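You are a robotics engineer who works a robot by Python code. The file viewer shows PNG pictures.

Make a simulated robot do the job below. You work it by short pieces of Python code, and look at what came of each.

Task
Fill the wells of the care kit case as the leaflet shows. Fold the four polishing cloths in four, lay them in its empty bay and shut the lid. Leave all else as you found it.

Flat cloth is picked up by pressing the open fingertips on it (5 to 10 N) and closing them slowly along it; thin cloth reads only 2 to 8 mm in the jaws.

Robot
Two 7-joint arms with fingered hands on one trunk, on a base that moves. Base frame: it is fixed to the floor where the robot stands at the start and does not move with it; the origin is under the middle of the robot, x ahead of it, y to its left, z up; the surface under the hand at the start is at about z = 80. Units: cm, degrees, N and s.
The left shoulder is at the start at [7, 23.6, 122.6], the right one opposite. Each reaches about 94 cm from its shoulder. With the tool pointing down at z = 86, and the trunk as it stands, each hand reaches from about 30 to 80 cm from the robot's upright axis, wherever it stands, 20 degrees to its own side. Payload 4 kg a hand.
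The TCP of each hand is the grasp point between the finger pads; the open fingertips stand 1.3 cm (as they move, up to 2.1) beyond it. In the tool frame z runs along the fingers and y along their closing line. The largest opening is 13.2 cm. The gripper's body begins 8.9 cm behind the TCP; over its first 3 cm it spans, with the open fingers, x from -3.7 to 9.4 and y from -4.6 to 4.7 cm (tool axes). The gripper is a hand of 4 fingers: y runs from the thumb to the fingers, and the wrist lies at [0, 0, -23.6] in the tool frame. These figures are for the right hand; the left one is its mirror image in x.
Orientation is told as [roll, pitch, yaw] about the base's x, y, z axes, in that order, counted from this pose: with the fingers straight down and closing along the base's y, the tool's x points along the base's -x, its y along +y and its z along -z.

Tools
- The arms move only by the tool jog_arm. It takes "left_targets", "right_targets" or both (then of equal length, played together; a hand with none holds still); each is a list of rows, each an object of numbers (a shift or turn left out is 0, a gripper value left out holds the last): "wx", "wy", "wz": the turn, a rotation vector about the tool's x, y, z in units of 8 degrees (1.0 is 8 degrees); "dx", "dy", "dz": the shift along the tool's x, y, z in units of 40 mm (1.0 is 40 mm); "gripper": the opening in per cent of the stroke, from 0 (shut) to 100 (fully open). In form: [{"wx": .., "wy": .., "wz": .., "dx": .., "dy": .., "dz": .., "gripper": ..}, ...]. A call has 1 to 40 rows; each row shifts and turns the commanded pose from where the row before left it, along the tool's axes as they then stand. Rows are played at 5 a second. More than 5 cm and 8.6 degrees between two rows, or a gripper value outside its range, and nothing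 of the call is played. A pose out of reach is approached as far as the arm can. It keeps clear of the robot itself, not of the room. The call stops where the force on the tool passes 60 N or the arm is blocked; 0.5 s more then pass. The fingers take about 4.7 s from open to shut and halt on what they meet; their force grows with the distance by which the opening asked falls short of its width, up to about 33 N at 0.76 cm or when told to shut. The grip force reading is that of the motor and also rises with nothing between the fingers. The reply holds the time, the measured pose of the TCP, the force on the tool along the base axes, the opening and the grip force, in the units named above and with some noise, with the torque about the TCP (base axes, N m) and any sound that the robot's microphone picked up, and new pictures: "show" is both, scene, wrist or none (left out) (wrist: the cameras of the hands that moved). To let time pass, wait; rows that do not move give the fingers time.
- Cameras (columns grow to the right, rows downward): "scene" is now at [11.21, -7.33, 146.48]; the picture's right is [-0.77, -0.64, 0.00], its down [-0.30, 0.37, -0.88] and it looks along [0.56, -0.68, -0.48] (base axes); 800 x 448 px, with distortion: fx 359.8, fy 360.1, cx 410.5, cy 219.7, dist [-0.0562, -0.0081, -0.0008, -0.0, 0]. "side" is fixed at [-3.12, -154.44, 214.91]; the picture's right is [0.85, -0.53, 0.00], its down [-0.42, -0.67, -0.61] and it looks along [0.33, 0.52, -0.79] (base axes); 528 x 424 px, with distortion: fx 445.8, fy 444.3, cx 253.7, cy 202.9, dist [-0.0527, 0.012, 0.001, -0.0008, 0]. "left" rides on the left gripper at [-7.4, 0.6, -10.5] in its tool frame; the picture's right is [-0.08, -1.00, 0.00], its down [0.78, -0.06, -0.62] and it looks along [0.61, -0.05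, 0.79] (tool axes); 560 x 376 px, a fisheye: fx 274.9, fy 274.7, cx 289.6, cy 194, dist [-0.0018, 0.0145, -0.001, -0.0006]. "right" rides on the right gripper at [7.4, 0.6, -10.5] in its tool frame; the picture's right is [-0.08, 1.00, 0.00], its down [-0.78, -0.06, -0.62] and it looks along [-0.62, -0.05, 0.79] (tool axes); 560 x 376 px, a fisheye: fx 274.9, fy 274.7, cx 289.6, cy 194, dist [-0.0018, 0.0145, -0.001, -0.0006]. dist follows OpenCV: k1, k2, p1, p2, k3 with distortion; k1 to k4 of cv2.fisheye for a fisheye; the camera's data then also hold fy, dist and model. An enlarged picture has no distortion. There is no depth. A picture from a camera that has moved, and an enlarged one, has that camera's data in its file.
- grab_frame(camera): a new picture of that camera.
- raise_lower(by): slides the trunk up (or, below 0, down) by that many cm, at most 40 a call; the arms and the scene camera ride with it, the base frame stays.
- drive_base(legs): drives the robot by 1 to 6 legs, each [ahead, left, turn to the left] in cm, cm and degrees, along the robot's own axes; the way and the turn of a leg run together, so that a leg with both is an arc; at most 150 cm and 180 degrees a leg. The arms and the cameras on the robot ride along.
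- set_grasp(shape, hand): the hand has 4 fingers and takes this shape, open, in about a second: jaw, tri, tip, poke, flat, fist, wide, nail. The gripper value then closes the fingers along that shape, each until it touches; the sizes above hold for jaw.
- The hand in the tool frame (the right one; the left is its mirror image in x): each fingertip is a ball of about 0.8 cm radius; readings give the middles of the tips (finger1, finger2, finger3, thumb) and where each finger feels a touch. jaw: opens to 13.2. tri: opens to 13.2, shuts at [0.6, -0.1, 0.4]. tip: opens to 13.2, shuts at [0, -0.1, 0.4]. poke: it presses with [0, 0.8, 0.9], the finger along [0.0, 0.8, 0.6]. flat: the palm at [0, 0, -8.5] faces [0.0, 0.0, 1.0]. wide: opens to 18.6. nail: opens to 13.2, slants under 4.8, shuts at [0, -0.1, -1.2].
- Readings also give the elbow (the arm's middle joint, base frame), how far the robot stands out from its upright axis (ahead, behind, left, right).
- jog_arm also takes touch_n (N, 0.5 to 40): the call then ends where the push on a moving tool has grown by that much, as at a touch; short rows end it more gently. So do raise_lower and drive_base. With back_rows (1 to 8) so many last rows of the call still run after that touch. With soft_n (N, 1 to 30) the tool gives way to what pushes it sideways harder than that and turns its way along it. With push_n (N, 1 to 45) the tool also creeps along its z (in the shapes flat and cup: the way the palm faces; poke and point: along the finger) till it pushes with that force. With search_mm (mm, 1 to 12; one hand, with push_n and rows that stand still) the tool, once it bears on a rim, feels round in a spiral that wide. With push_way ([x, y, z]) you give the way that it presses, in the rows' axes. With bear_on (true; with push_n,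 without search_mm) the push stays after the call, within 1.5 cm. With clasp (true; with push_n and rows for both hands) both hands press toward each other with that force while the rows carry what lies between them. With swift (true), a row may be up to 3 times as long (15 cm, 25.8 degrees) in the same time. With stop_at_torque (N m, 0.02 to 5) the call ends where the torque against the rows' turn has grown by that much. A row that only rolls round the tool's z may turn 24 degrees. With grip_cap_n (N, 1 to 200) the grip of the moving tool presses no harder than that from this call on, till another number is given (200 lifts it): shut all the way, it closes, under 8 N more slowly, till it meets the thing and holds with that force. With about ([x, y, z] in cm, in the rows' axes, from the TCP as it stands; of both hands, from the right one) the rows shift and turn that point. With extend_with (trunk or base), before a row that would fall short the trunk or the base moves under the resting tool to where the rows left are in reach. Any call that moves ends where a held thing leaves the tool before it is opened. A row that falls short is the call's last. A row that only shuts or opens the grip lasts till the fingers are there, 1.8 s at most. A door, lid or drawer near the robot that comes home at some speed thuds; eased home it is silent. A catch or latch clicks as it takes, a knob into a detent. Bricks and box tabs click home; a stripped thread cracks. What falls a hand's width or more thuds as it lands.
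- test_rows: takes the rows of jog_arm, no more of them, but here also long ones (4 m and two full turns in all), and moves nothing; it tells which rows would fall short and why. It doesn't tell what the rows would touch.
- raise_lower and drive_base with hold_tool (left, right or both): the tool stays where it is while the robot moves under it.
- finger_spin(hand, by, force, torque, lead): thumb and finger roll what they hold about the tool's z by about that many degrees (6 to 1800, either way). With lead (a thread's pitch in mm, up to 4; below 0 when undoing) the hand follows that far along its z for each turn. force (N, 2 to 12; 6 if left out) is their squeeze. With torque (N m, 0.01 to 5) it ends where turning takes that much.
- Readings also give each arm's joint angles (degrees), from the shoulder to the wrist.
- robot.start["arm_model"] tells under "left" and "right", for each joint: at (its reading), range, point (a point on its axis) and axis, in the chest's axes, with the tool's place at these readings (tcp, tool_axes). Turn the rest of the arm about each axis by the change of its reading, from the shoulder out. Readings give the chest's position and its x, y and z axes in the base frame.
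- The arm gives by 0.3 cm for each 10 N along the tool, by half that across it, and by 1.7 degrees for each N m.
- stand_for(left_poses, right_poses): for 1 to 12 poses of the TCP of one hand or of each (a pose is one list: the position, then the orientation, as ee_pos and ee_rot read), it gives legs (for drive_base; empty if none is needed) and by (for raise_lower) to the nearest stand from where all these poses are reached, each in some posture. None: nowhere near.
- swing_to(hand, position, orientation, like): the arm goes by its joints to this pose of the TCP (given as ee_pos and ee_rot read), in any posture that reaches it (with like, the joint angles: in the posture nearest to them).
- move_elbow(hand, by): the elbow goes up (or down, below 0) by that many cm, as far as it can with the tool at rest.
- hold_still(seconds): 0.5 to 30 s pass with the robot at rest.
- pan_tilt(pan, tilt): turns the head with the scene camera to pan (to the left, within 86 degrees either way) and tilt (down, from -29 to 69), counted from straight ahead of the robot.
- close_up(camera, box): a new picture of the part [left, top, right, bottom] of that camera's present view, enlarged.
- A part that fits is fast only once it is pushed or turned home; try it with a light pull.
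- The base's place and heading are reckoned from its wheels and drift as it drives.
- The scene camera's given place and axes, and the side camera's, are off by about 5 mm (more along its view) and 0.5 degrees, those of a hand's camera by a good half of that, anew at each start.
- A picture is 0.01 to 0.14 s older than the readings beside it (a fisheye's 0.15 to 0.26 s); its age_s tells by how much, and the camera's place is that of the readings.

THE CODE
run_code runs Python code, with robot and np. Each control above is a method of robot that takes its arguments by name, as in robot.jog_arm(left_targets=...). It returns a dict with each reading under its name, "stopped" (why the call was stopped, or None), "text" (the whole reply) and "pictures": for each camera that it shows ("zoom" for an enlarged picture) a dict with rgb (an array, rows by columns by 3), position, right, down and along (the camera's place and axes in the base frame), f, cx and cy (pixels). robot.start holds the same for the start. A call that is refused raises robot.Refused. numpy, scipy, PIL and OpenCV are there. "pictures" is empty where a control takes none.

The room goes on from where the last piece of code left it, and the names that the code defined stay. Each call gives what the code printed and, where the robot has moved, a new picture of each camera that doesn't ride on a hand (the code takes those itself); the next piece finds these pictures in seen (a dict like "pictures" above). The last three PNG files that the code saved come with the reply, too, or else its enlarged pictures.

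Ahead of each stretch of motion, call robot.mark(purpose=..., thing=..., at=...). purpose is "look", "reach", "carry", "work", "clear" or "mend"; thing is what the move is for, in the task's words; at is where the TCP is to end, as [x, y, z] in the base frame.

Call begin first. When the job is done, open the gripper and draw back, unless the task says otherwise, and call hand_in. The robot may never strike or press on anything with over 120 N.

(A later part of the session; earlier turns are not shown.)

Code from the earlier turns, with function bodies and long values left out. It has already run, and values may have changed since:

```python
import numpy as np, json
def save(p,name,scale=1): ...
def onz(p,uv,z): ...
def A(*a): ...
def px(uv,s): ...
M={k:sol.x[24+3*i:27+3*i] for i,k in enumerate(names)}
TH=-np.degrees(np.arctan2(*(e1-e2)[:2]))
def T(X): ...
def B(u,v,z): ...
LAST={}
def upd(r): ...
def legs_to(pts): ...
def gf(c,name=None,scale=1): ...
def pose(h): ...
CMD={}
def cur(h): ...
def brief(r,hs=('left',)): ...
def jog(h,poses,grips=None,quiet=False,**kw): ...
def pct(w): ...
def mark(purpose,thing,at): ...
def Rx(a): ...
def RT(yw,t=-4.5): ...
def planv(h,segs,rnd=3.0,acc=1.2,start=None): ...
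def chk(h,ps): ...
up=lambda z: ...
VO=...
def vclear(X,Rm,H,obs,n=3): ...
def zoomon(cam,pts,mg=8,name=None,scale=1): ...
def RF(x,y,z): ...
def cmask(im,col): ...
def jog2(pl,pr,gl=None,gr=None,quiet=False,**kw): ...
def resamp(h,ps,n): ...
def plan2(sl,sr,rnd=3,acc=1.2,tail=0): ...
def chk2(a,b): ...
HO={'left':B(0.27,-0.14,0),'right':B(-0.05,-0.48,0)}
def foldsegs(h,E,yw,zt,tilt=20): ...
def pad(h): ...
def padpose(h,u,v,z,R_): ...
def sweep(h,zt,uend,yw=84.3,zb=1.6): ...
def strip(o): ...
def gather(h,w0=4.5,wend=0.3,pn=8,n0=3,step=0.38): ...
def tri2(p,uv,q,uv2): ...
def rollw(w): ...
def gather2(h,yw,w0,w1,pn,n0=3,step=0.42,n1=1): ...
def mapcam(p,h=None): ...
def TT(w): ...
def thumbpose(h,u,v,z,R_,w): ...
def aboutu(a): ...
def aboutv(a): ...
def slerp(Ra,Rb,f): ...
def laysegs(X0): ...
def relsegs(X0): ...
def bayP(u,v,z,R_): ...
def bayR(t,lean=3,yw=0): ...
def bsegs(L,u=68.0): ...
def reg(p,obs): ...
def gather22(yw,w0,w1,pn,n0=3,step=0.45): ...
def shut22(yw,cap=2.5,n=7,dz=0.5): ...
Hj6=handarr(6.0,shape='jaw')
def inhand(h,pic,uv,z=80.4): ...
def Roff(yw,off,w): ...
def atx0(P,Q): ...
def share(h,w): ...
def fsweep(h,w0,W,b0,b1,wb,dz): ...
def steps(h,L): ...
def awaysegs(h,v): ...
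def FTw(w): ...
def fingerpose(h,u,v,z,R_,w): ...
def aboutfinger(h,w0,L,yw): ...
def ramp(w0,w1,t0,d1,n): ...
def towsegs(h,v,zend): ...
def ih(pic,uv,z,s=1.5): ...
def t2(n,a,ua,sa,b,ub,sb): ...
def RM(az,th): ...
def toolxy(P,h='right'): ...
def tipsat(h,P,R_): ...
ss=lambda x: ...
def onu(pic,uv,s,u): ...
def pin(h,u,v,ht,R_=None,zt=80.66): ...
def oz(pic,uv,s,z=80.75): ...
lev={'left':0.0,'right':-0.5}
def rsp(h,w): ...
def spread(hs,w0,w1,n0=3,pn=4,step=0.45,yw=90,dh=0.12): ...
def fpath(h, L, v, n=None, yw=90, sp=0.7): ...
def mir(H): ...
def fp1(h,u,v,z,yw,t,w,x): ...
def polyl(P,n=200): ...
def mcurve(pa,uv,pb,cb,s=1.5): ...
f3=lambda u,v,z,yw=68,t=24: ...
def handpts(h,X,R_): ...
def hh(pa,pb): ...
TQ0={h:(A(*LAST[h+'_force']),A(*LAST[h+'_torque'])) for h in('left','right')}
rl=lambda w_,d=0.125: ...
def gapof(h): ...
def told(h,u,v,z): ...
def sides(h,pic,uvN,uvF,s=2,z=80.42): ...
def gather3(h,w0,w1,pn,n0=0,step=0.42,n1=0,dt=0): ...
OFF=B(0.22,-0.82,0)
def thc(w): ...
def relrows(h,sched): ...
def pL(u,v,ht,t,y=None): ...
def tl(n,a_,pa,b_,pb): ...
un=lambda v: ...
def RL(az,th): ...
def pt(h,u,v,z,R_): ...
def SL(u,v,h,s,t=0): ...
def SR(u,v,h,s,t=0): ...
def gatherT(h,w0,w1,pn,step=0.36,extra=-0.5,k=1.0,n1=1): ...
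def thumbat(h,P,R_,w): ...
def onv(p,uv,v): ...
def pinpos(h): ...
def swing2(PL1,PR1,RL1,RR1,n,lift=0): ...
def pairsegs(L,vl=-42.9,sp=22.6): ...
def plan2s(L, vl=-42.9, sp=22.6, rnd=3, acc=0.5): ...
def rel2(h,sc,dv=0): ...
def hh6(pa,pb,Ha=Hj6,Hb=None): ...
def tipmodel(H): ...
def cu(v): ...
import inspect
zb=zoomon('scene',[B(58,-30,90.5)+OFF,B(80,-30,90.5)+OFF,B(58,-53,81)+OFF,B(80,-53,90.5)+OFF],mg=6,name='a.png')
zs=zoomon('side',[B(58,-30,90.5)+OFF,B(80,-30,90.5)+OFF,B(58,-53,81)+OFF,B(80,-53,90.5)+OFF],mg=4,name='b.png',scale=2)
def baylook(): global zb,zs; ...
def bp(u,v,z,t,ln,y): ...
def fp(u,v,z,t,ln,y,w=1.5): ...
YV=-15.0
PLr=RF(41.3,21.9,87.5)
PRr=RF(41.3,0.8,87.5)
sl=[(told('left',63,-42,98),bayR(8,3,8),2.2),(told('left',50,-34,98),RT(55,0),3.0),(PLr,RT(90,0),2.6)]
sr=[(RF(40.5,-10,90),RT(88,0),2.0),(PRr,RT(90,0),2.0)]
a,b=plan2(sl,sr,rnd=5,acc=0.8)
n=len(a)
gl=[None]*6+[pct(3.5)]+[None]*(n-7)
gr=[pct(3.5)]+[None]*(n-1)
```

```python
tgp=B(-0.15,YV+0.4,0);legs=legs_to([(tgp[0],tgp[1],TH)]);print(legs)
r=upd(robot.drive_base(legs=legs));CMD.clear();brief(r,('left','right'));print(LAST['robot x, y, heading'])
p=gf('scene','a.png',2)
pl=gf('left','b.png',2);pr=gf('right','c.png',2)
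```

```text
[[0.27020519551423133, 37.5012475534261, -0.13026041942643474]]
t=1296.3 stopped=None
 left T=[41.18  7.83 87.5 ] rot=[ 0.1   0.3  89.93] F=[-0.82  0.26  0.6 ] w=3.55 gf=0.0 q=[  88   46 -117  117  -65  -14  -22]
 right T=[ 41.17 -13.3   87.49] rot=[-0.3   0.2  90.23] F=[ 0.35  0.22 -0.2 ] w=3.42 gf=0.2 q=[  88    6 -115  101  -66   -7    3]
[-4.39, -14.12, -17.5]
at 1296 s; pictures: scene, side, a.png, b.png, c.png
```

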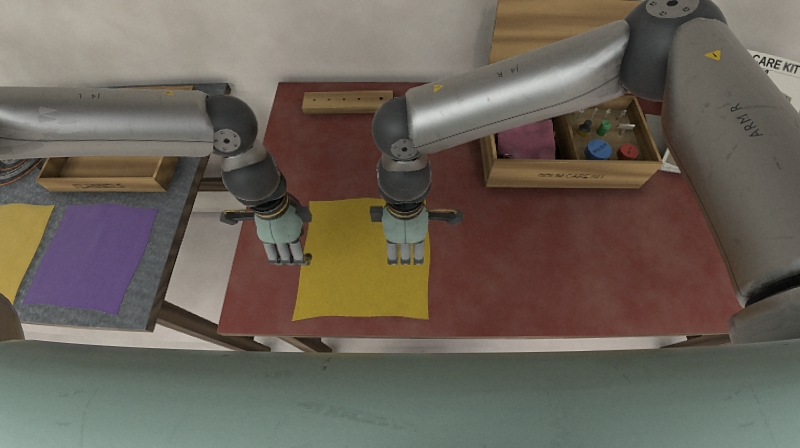

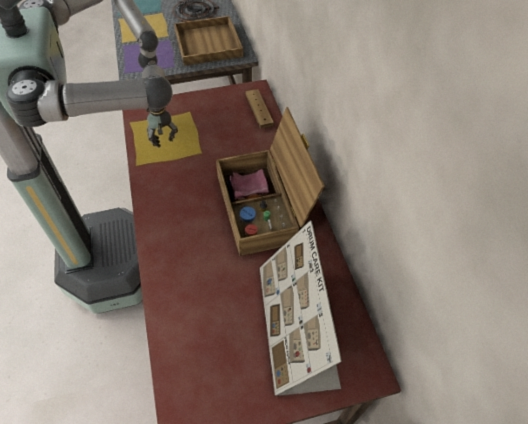

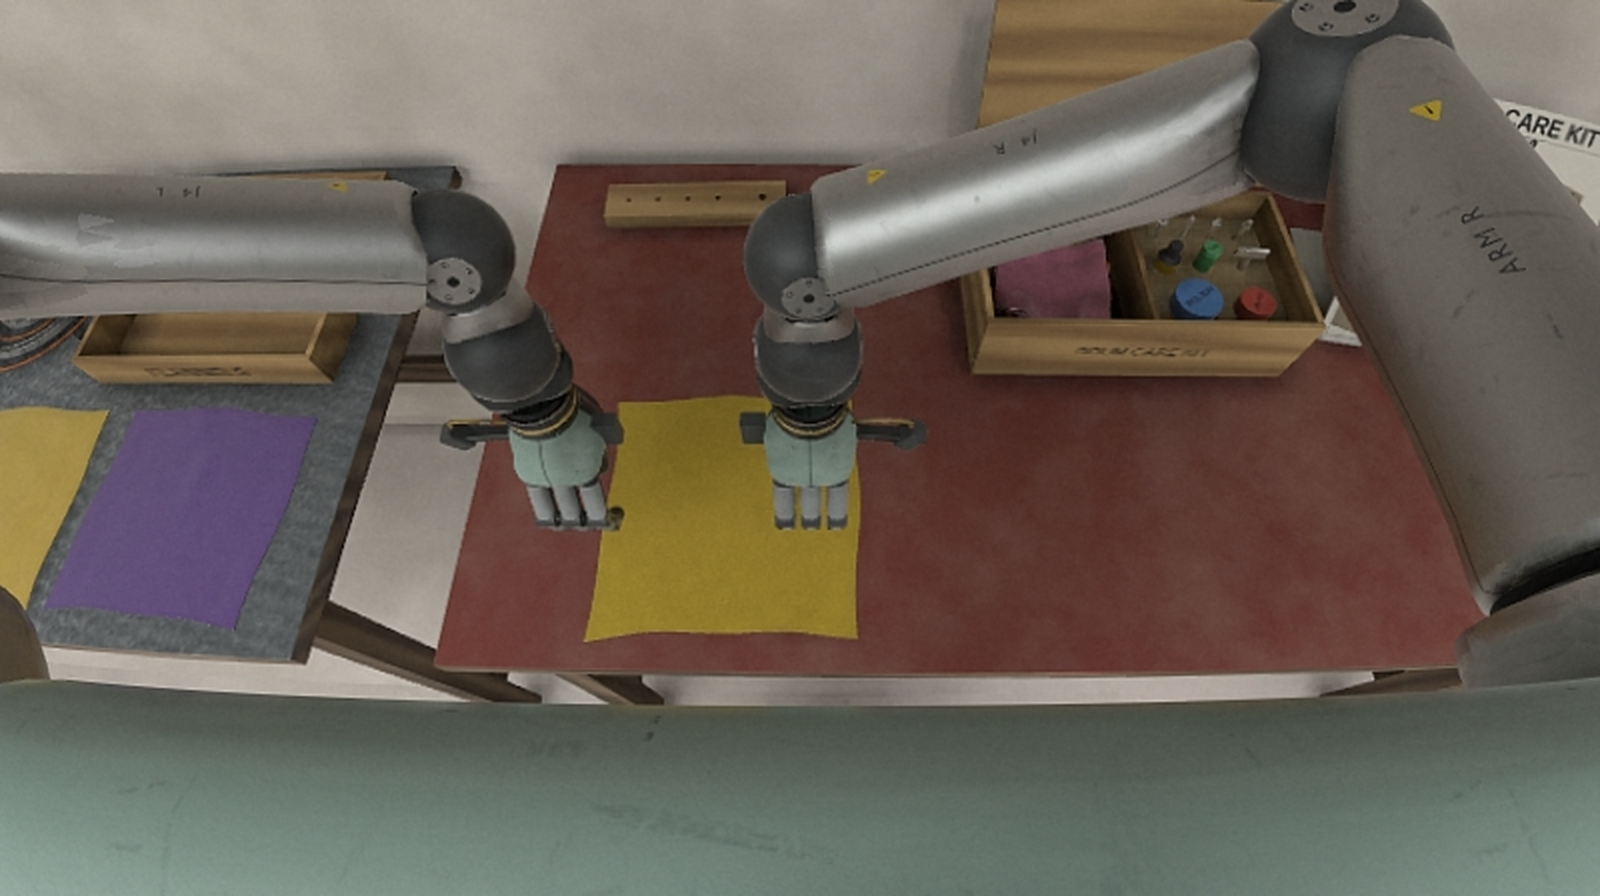

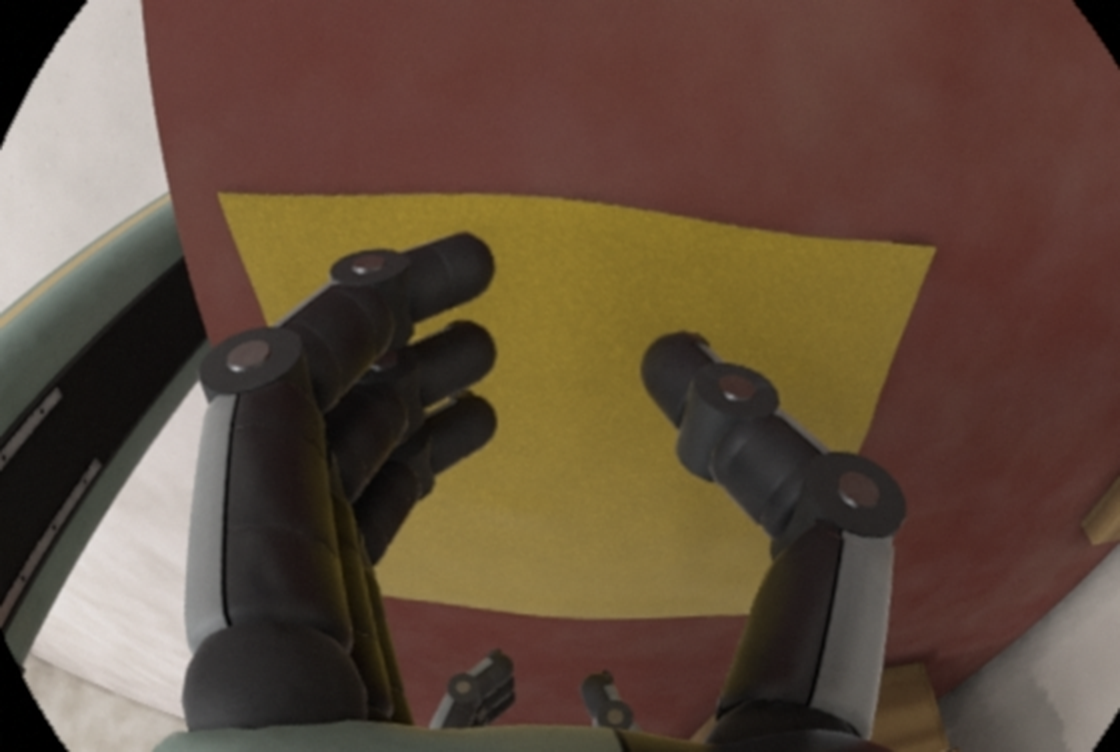

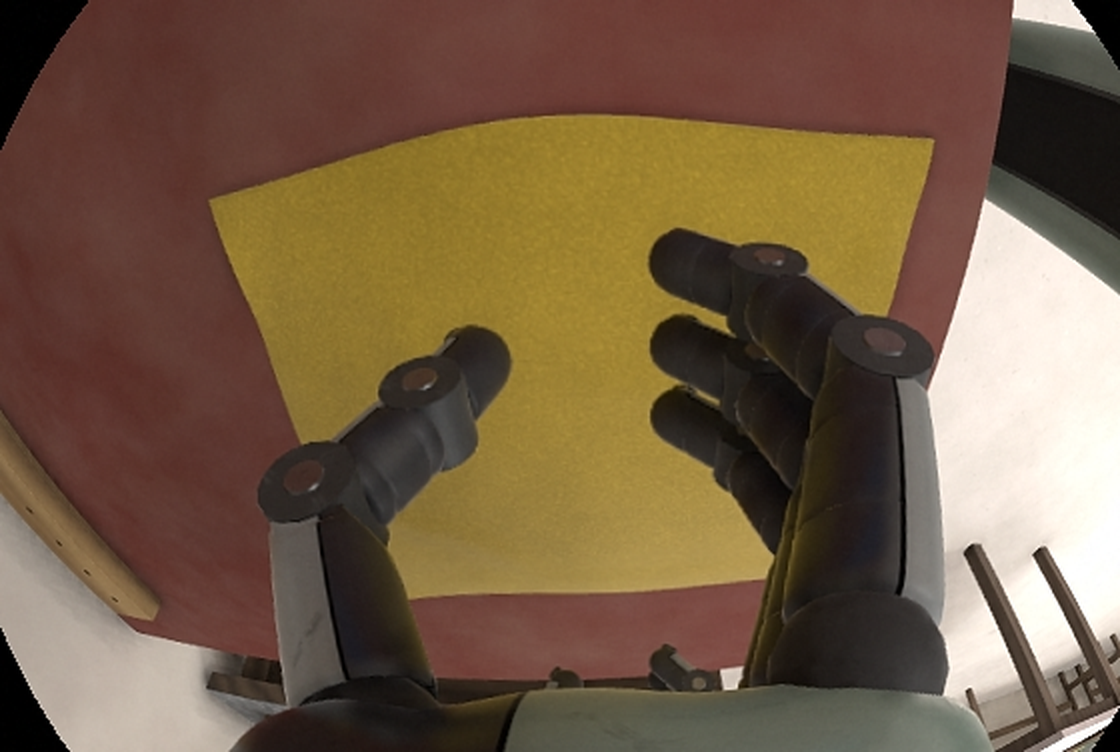

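```python
sL=sides('left',pl,(218,193),(936,247));sR=sides('right',pr,(934,140),(209,200))
for h,pic,mid in(('left',pl,(560,199)),('right',pr,(560,114))):
    X,Rm=pose(h);print(h,'mid edge',(Rm.T@(onz(pic,px(mid,2),80.42)-X)).round(2))
for n,uv in dict(NL=(585,641),NR=(857,638),FL=(619,403),FR=(851,399)).items(): print(n,oz(p,uv,2,80.7))
OFFy=reg(p,{'FL bot':px((973,374),2),'FL top':px((989,321),2)});print(T(OFFy),T(OFF))
```

```text
left near (tool x,y,z) [-2.09 13.3   7.09] far [ -2.1  -14.09   7.04] centre y -0.39 len 27.39
right near (tool x,y,z) [ 4.1  13.29  7.01] far [  4.31 -13.85   7.16] centre y -0.28 len 27.14
left mid edge [-1.82  0.46  7.07]
right mid edge [ 4.91 -0.13  7.09]
NL [27.54  9.31 80.7 ]
NR [ 27.93 -17.59  80.7 ]
FL [54.9   9.38 80.7 ]
FR [ 55.4  -17.56  80.7 ]
FL bot [ 58.8  -31.49  80.66] [ 0.08 -0.64  0.  ]
FL top [ 58.94 -31.48  90.49] [ 0.26 -0.57  0.  ]
[ 0.17 -0.6   0.  ] [ 0.22 -0.82  0.  ]
at 1296 s; pictures: none, as the robot has not moved
```

```python
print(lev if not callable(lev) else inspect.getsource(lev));print(TQ0)
X,Rm=pose('left');XL=X+Rm@A(1.05,-0.32,0);XL[2]=82.5
RLy=RT(90,-1.2)
mark('reach','yellow polishing cloth',XL-up(.7))
ps=planv('left',[(XL,RLy,1.5)],acc=0.7)+[(XL,RLy)]*2
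r=jog('left',ps)
TQ0['left']=(A(*LAST['left_force']),A(*LAST['left_torque']))
r=jog('left',[(XL-up(0.45),RLy)]+[(XL-up(0.6),RLy)]*3,push_n=6.5,bear_on=True)
share('left',3.5)
pl=gf('left','b.png',2)
```

```text
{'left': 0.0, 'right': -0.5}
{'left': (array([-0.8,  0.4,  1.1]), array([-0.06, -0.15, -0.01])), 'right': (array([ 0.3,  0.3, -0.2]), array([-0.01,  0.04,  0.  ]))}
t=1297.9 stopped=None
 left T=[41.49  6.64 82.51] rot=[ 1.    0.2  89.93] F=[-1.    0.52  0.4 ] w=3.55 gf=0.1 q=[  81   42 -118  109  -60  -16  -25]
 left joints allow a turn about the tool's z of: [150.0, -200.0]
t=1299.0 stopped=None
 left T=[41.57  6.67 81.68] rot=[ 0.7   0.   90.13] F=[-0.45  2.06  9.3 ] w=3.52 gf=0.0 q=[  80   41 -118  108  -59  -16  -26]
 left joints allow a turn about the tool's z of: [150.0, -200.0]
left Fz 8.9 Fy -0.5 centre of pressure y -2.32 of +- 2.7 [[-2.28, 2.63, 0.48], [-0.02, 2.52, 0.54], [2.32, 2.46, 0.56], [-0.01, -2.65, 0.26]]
at 1299 s; pictures: scene, side, b.png
```

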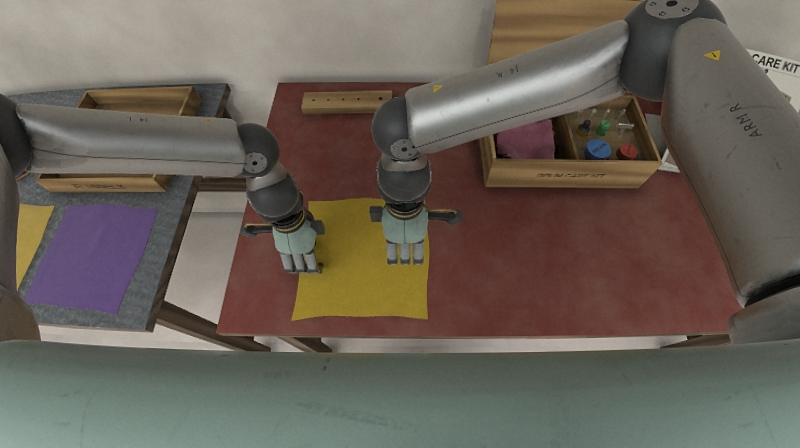

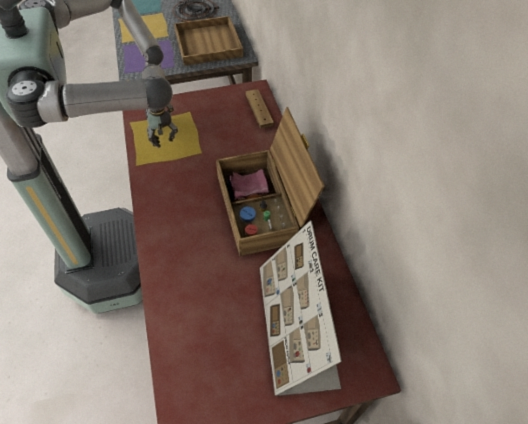

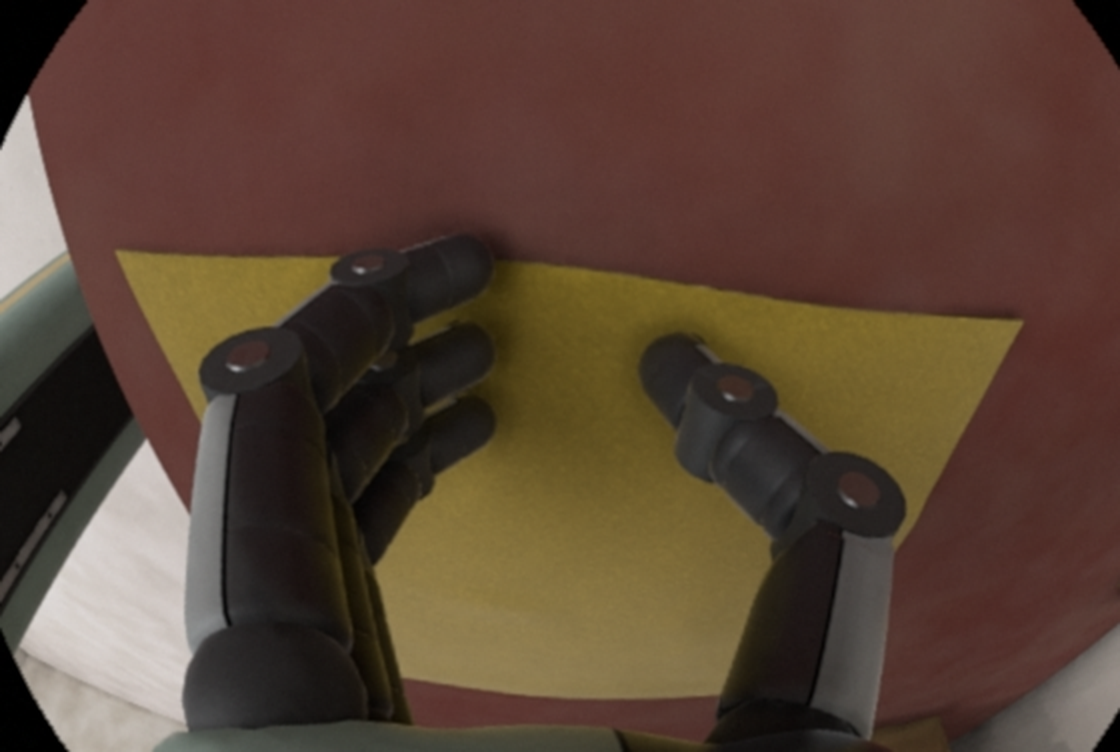

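```python
X,Rm=pose('left');CMD.pop('left',None)
mark('work','yellow polishing cloth',X)
r=jog('left',[(X,Rm@Rx(0.9))]*3,push_n=6.5,bear_on=True)
share('left',3.5)
pl=gf('left');sL=sides('left',pl,(116,250),(1023,322))
```

```text
t=1299.8 stopped=None
 left T=[41.54  6.67 81.68] rot=[ 0.   -0.1  90.13] F=[-1.6   0.75  8.3 ] w=3.46 gf=0.1 q=[  80   42 -118  109  -59  -18  -26]
 left joints allow a turn about the tool's z of: [150.0, -200.0]
left Fz 7.9 Fy 0.6 centre of pressure y -1.03 of +- 2.7 [[-2.28, 2.63, 0.48], [-0.02, 2.52, 0.54], [2.23, 2.6, 0.5], [0.02, -2.7, 0.43]]
left near (tool x,y,z) [-2.55 13.31  1.26] far [ -2.27 -13.98   1.26] centre y -0.34 len 27.29
at 1300 s; pictures: scene, side
```

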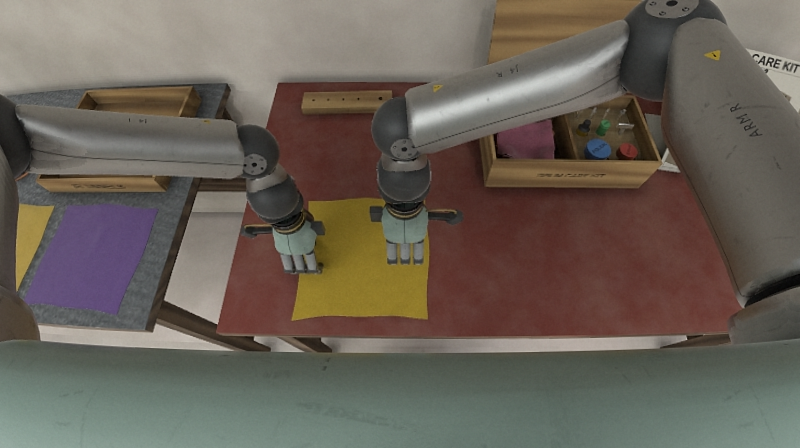

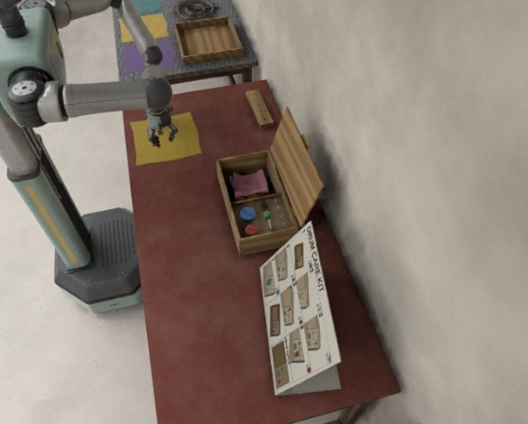

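```python
pl=gf('left','b.png',2)
def cornerfind(pic,uv,s=2,rad=14,col='y',dirv=None):
    im=pic['rgb'].astype(float);m=(im[...,1]>0.68*im[...,0])&(im[...,2]<0.55*im[...,1])&(im[...,0]>60)
    c=np.array(uv)/s;ys,xs=np.nonzero(m);k=np.hypot(xs-c[0],ys-c[1])<rad;xs,ys=xs[k],ys[k]
    d=np.array(dirv,float);i=np.argmax(xs*d[0]+ys*d[1]);return ((xs[i]+0.5+0.4*d[0])*s,(ys[i]+0.5+0.4*d[1])*s)
a=cornerfind(pl,(116,250),dirv=(-0.85,-0.5));b=cornerfind(pl,(1023,322),dirv=(0.85,-0.5));print(a,b)
sL=sides('left',pl,a,b)
z=zoomon('scene',[B(25,13,80.7)+OFF,B(57,13,80.7)+OFF,B(25,-20,80.7)+OFF,B(57,-20,80.7)+OFF],mg=6,name='a.png')
```

```text
(np.float64(118.32), np.float64(256.6)) (np.float64(1015.68), np.float64(320.6))
left near (tool x,y,z) [-2.34 13.3   1.26] far [ -2.26 -13.61   1.26] centre y -0.15 len 26.91
at 1300 s; pictures: b.png, a.png
```

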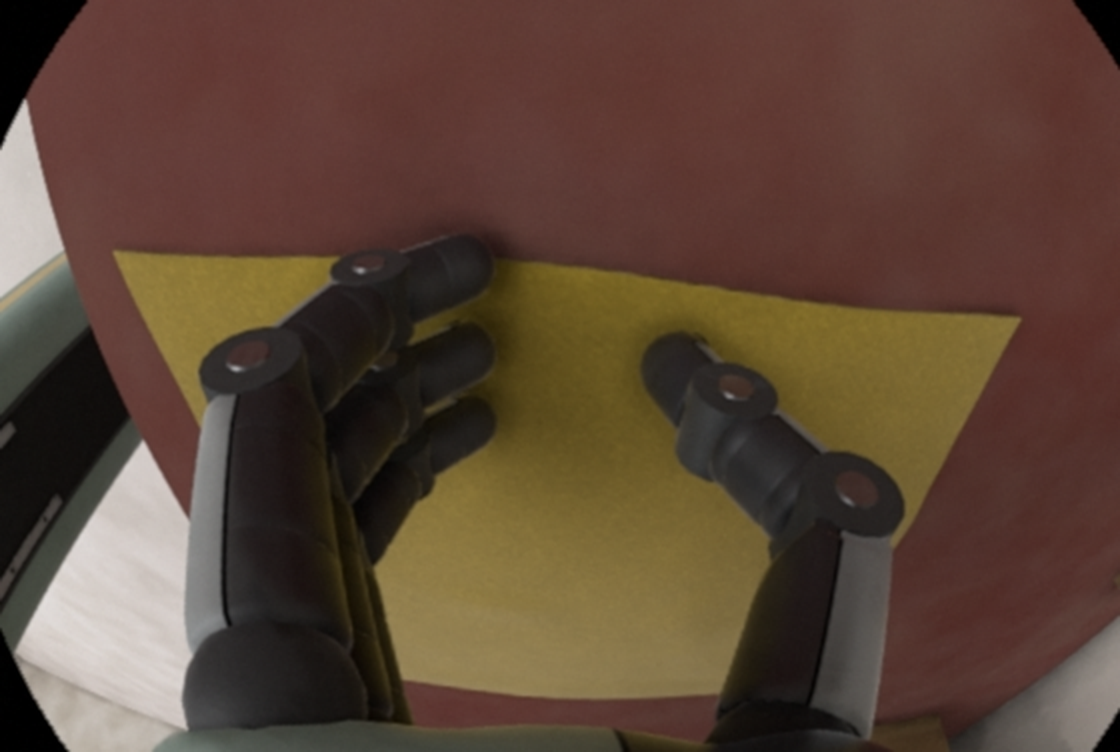

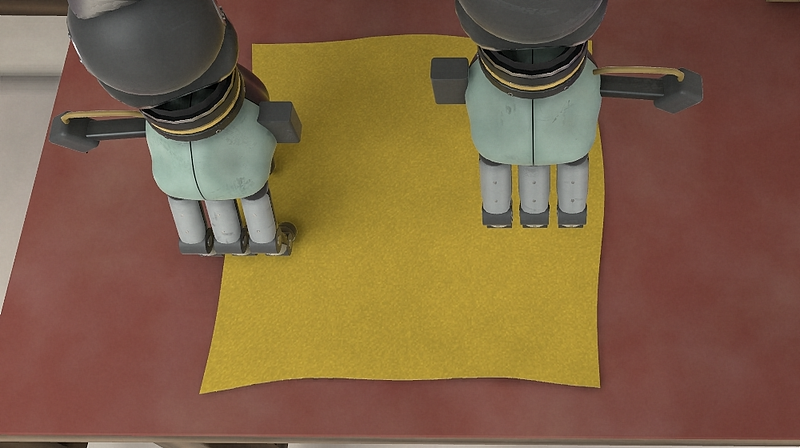

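```python
r=gather3('left',3.5,0.6,6.5,n0=1,step=0.36,n1=1,dt=0.45)
print(gapof('left'))
pl=gf('left','b.png',2);pr=gf('right','c.png',2)
z=zoomon('scene',[B(25,13,80.7)+OFF,B(57,13,80.7)+OFF,B(25,-20,80.7)+OFF,B(57,-20,80.7)+OFF],mg=6,name='a.png')
```

```text
t=1301.3 stopped=stopped in row 5 (left hand): the held thing left the tool; the commanded pose is now the measured one
 left T=[41.56  6.68 81.6 ] rot=[ 0.    0.   90.13] F=[ 0.22 -0.03  5.  ] w=2.08 gf=0.1 q=[  80   42 -118  109  -59  -18  -26]
 left joints allow a turn about the tool's z of: [150.0, -200.0]
 stopped in row 5 (left hand): the held thing left the tool; the commanded pose is now the measured one
[[-2.26, 1.64, 0.41], [-0.09, 1.78, 0.41], [2.29, 1.67, 0.42], [-0.02, -1.67, 0.16]]
1.86
at 1301 s; pictures: scene, side, b.png, c.png, a.png
```

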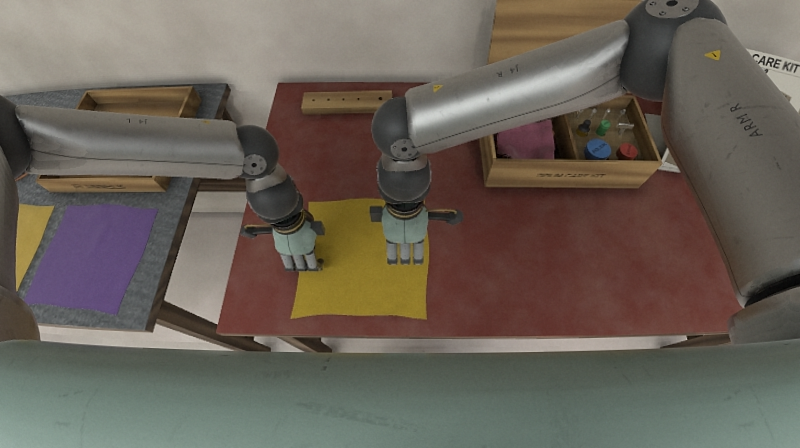

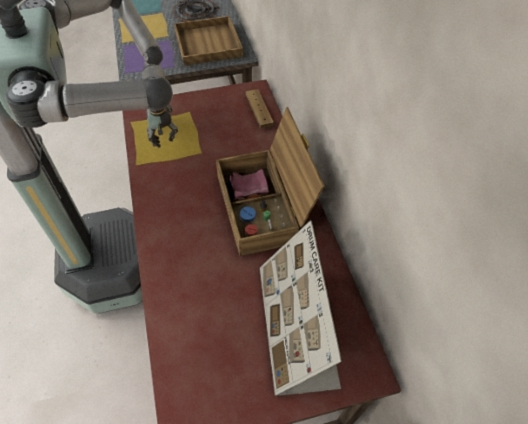

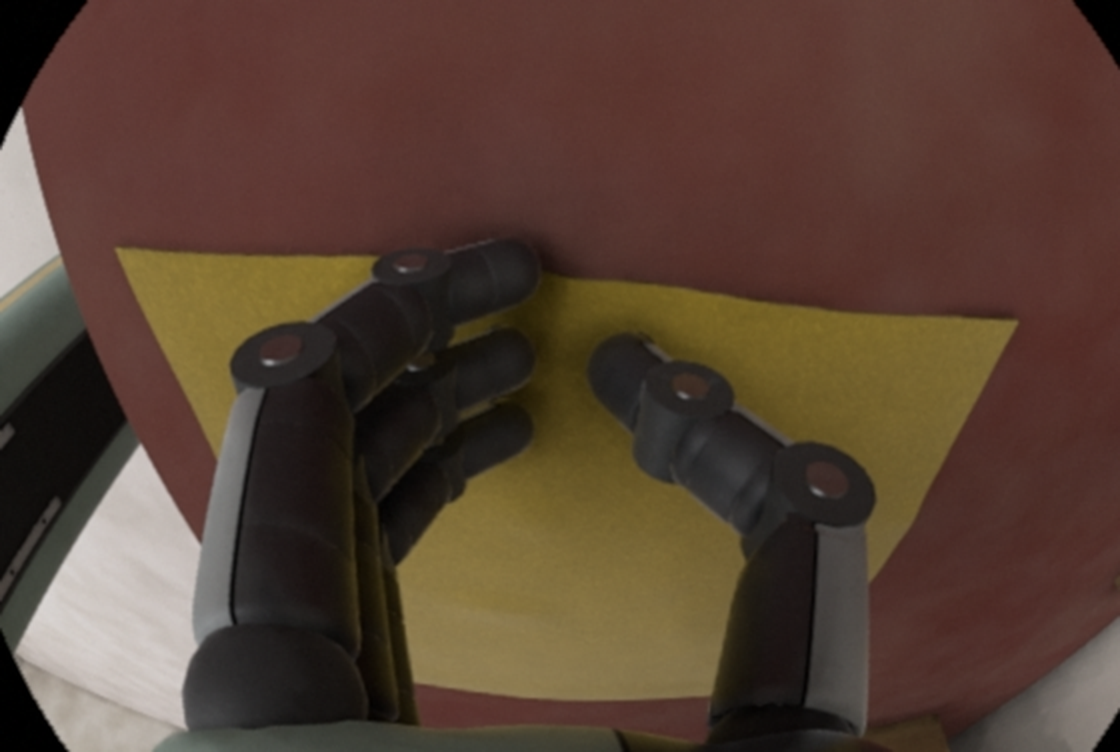

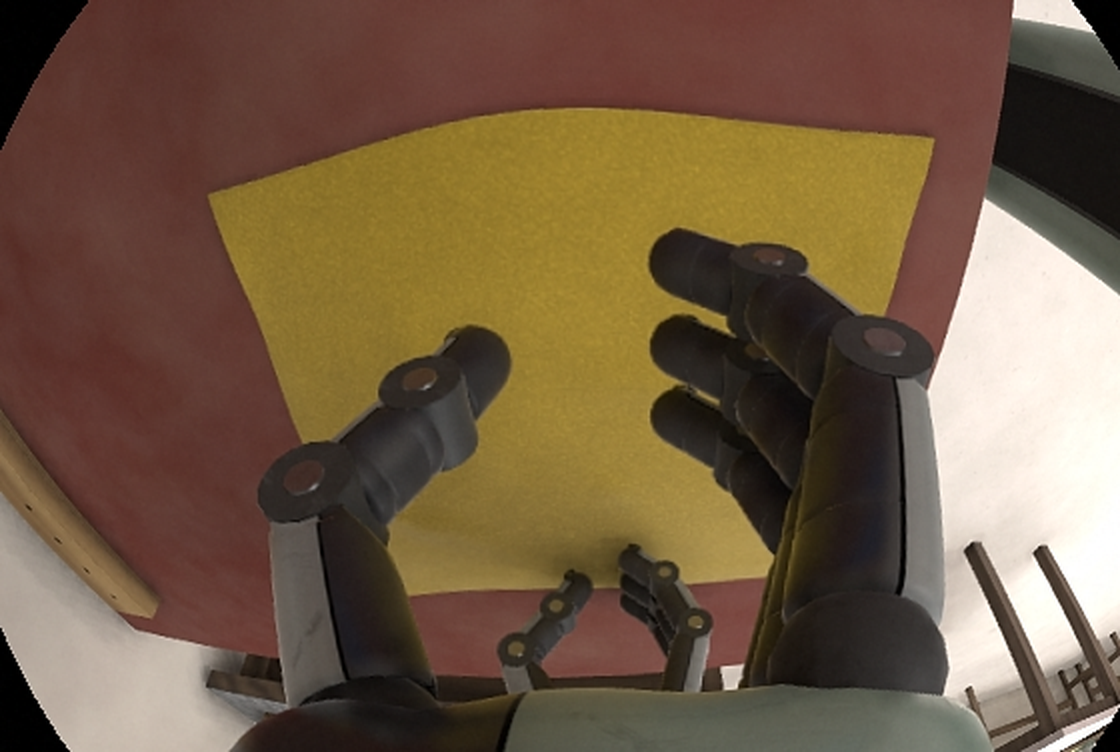

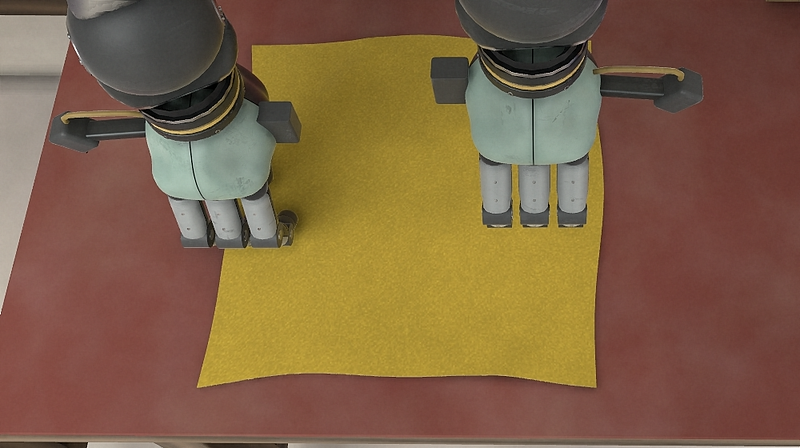

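```python
X,Rm=pose('left');CMD.pop('left',None)
XL=X+Rm@A(0.6,-0.25,0);XL[2]=82.5;RLy=RT(90,0.4)
mark('mend','yellow polishing cloth',XL-up(.8))
ps=[(X+up(0.4),Rm),(X+up(0.8),Rm)]+[((X+up(0.8))*(1-f)+XL*f,RLy) for f in (0.2,0.4,0.6,0.8,1,1,1,1)]
r=jog('left',ps,[None,None,pct(5.8)]+[None]*7,grip_cap_n=200)
TQ0['left']=(A(*LAST['left_force']),A(*LAST['left_torque']))
pl=gf('left');a=cornerfind(pl,(116,245),dirv=(-0.85,-0.5),rad=22);b=cornerfind(pl,(1010,310),dirv=(0.85,-0.5),rad=22);print(a,b);sL=sides('left',pl,a,b)
save(pl,'b.png',2)
```

```text
t=1303.5 stopped=None
 left T=[41.74  6.11 82.28] rot=[-0.4   0.   90.13] F=[-0.81  0.58  0.5 ] w=5.7 gf=0.1 q=[  81   41 -117  110  -60  -18  -24]
 left joints allow a turn about the tool's z of: [150.0, -200.0]
(np.float64(124.32), np.float64(224.6)) (np.float64(1003.68), np.float64(292.6))
left near (tool x,y,z) [-3.12 13.16  1.77] far [ -2.8  -13.32   1.95] centre y -0.08 len 26.48
at 1304 s; pictures: scene, side, b.png
```

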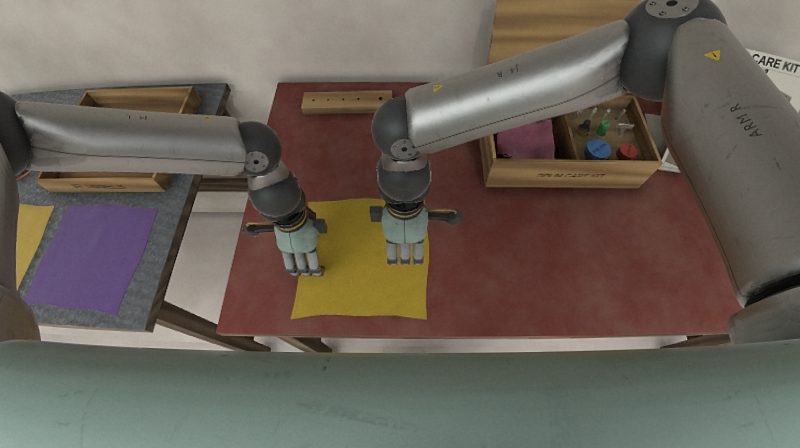

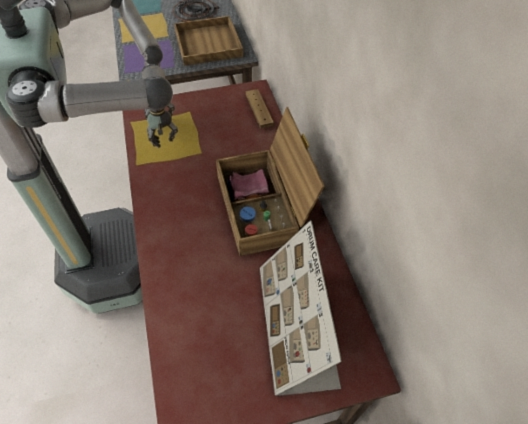

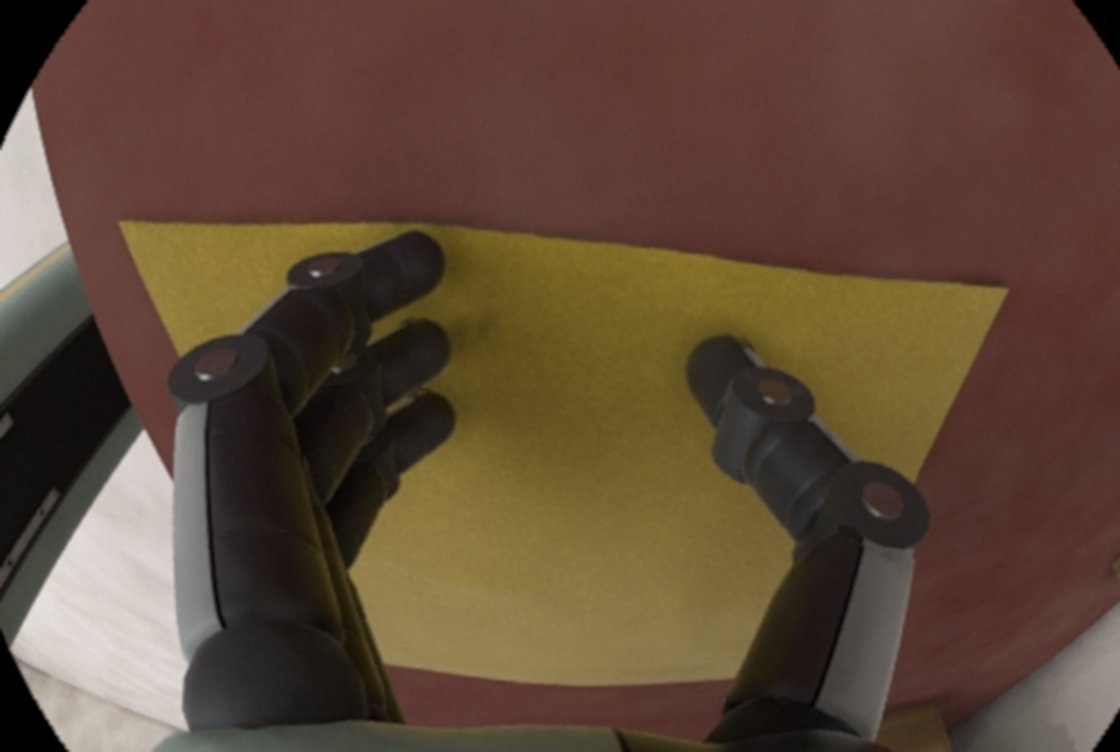

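```python
X,Rm=cur('left')
mark('work','yellow polishing cloth',X-up(.7))
r=jog('left',[(X-up(0.35),Rm)]+[(X-up(0.45),Rm)]*3,push_n=7,bear_on=True)
share('left',5.8)
```

```text
t=1304.7 stopped=None
 left T=[41.85  6.14 81.68] rot=[ 0.    0.   90.03] F=[-0.75  0.39  5.3 ] w=5.73 gf=0.0 q=[  80   41 -117  108  -59  -18  -25]
 left joints allow a turn about the tool's z of: [150.0, -200.0]
left Fz 4.8 Fy -0.1 centre of pressure y 4.8 of +- 3.8 [[-2.27, 3.74, 0.46], [0.02, 3.66, 0.54], [2.28, 3.71, 0.49], [-0.03, -3.74, 0.38]]
at 1305 s; pictures: scene, side
```

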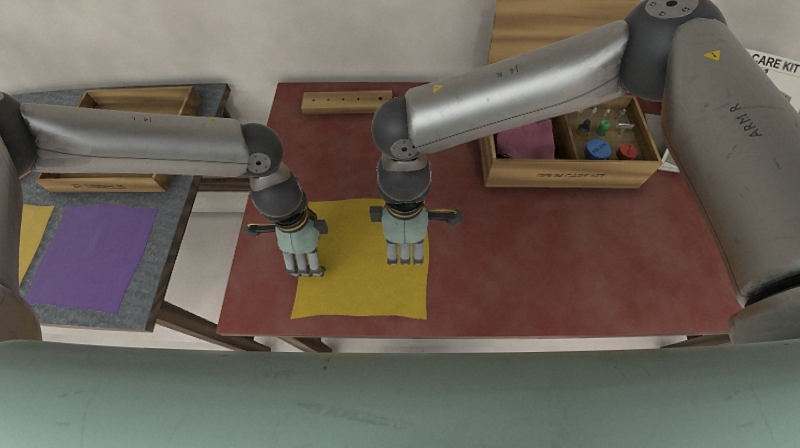

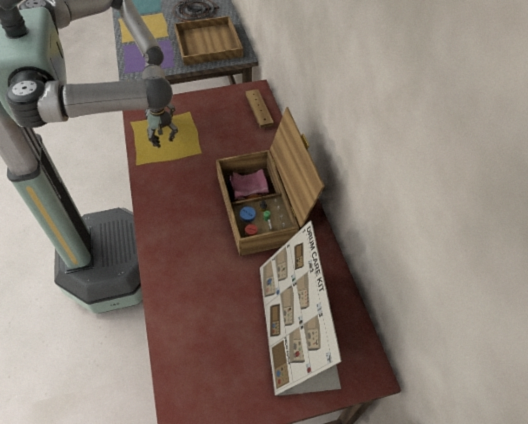

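```python
X,Rm=pose('left');CMD.pop('left',None)
r=jog('left',[(X,Rm@Rx(-0.5))]*4,push_n=7.5,bear_on=True)
share('left',5.8);print(LAST.get('left_touch'),LAST['left_torque'],TQ0['left'])
```

```text
t=1305.7 stopped=None
 left T=[41.87  6.11 81.65] rot=[ 0.2  -0.1  89.93] F=[-0.71  1.56  7.  ] w=5.76 gf=0.0 q=[  80   40 -117  108  -60  -17  -25]
 left joints allow a turn about the tool's z of: [150.0, -200.0]
left Fz 6.5 Fy -0.1 centre of pressure y 2.86 of +- 3.8 [[-2.27, 3.74, 0.46], [0.02, 3.66, 0.54], [2.28, 3.71, 0.49], [-0.03, -3.74, 0.38]]
[None, [0.02, 1.51, 1.35], None, None] [0.07, 0.04, -0.04] (array([-0.6,  0.8,  0.5]), array([-0.1 , -0.1 , -0.01]))
at 1306 s; pictures: scene, side
```

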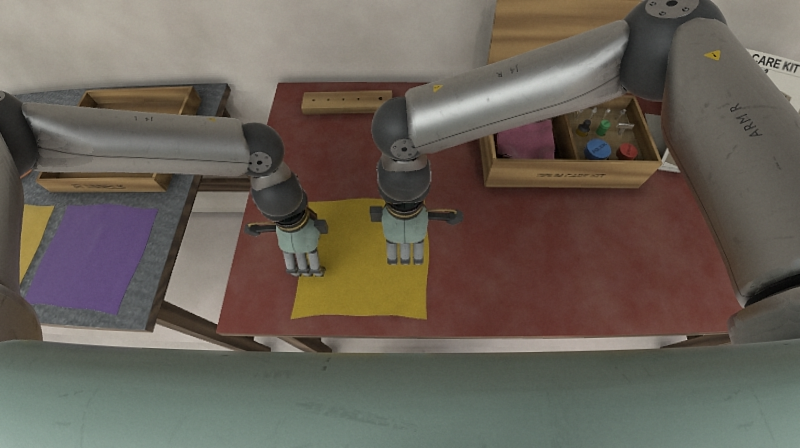

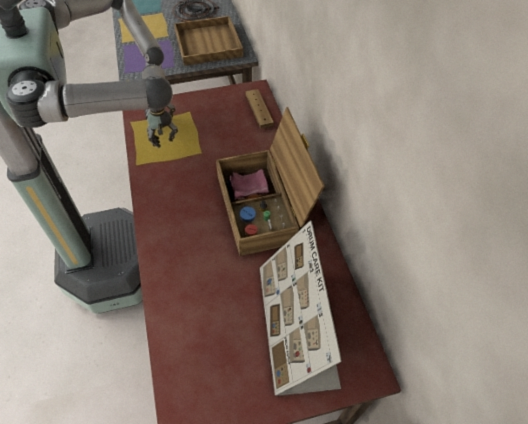

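```python
X,Rm=pose('left');CMD.pop('left',None)
r=jog('left',[(X,Rm@Rx(-0.7))]*3,push_n=7.5,bear_on=True)
share('left',5.8)
```

```text
t=1306.5 stopped=None
 left T=[41.88  6.11 81.65] rot=[ 0.6  -0.1  89.83] F=[-1.19  1.09  6.8 ] w=5.79 gf=0.0 q=[  80   40 -117  107  -60  -17  -26]
 left_touch: [-, -, -, [0.11, -4.33, 1.36]]
 left joints allow a turn about the tool's z of: [150.0, -200.0]
left Fz 6.3 Fy 0.4 centre of pressure y -1.11 of +- 3.8 [[-2.27, 3.74, 0.46], [0.02, 3.66, 0.54], [2.28, 3.71, 0.49], [0.09, -3.76, 0.33]]
at 1307 s; pictures: scene, side
```

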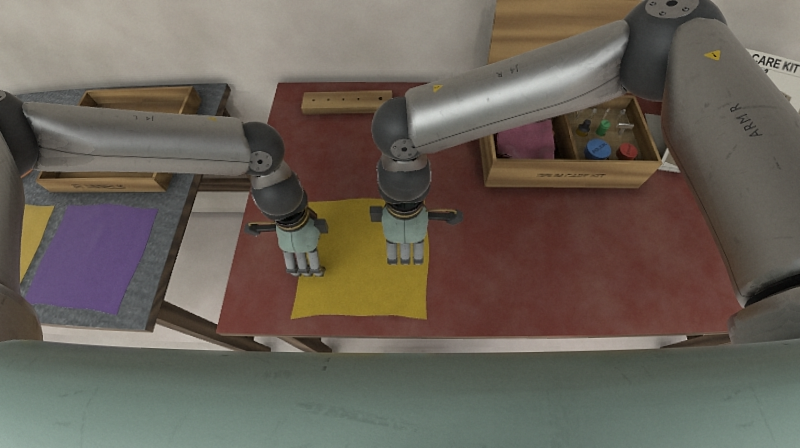

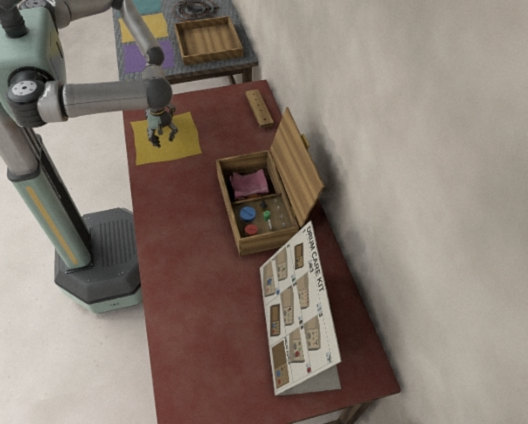

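```python
r=gather3('left',5.8,3.3,8,step=0.36,n1=0,dt=0.2)
share('left',3.3)
pl=gf('left','b.png',2);pr=gf('right','c.png',2)
z=zoomon('scene',[B(25,13,80.7)+OFF,B(57,13,80.7)+OFF,B(25,-20,80.7)+OFF,B(57,-20,80.7)+OFF],mg=6,name='a.png')
a=cornerfind(pl,(130,224),dirv=(-0.85,-0.5),rad=25);b=cornerfind(pl,(1000,292),dirv=(0.85,-0.5),rad=25);print(a,b);sL=sides('left',pl,a,b)
```

```text
t=1308.5 stopped=None
 left T=[41.9   6.03 81.68] rot=[ 0.9   0.   89.83] F=[-2.14  1.11 11.1 ] w=3.26 gf=0.1 q=[  80   40 -117  107  -60  -16  -26]
 left joints allow a turn about the tool's z of: [150.0, -200.0]
[[-2.3, 2.55, 0.56], [-0.03, 2.61, 0.61], [2.33, 2.68, 0.56], [0.04, -2.47, 0.37]]
left Fz 10.6 Fy 1.5 centre of pressure y -1.72 of +- 2.6 [[-2.3, 2.55, 0.56], [-0.03, 2.61, 0.61], [2.33, 2.68, 0.56], [0.04, -2.47, 0.37]]
(np.float64(142.32), np.float64(210.6)) (np.float64(981.68), np.float64(274.6))
left near (tool x,y,z) [-3.58 11.96  1.45] far [ -3.52 -11.16   1.08] centre y 0.4 len 23.12
at 1308 s; pictures: scene, side, b.png, c.png, a.png
```

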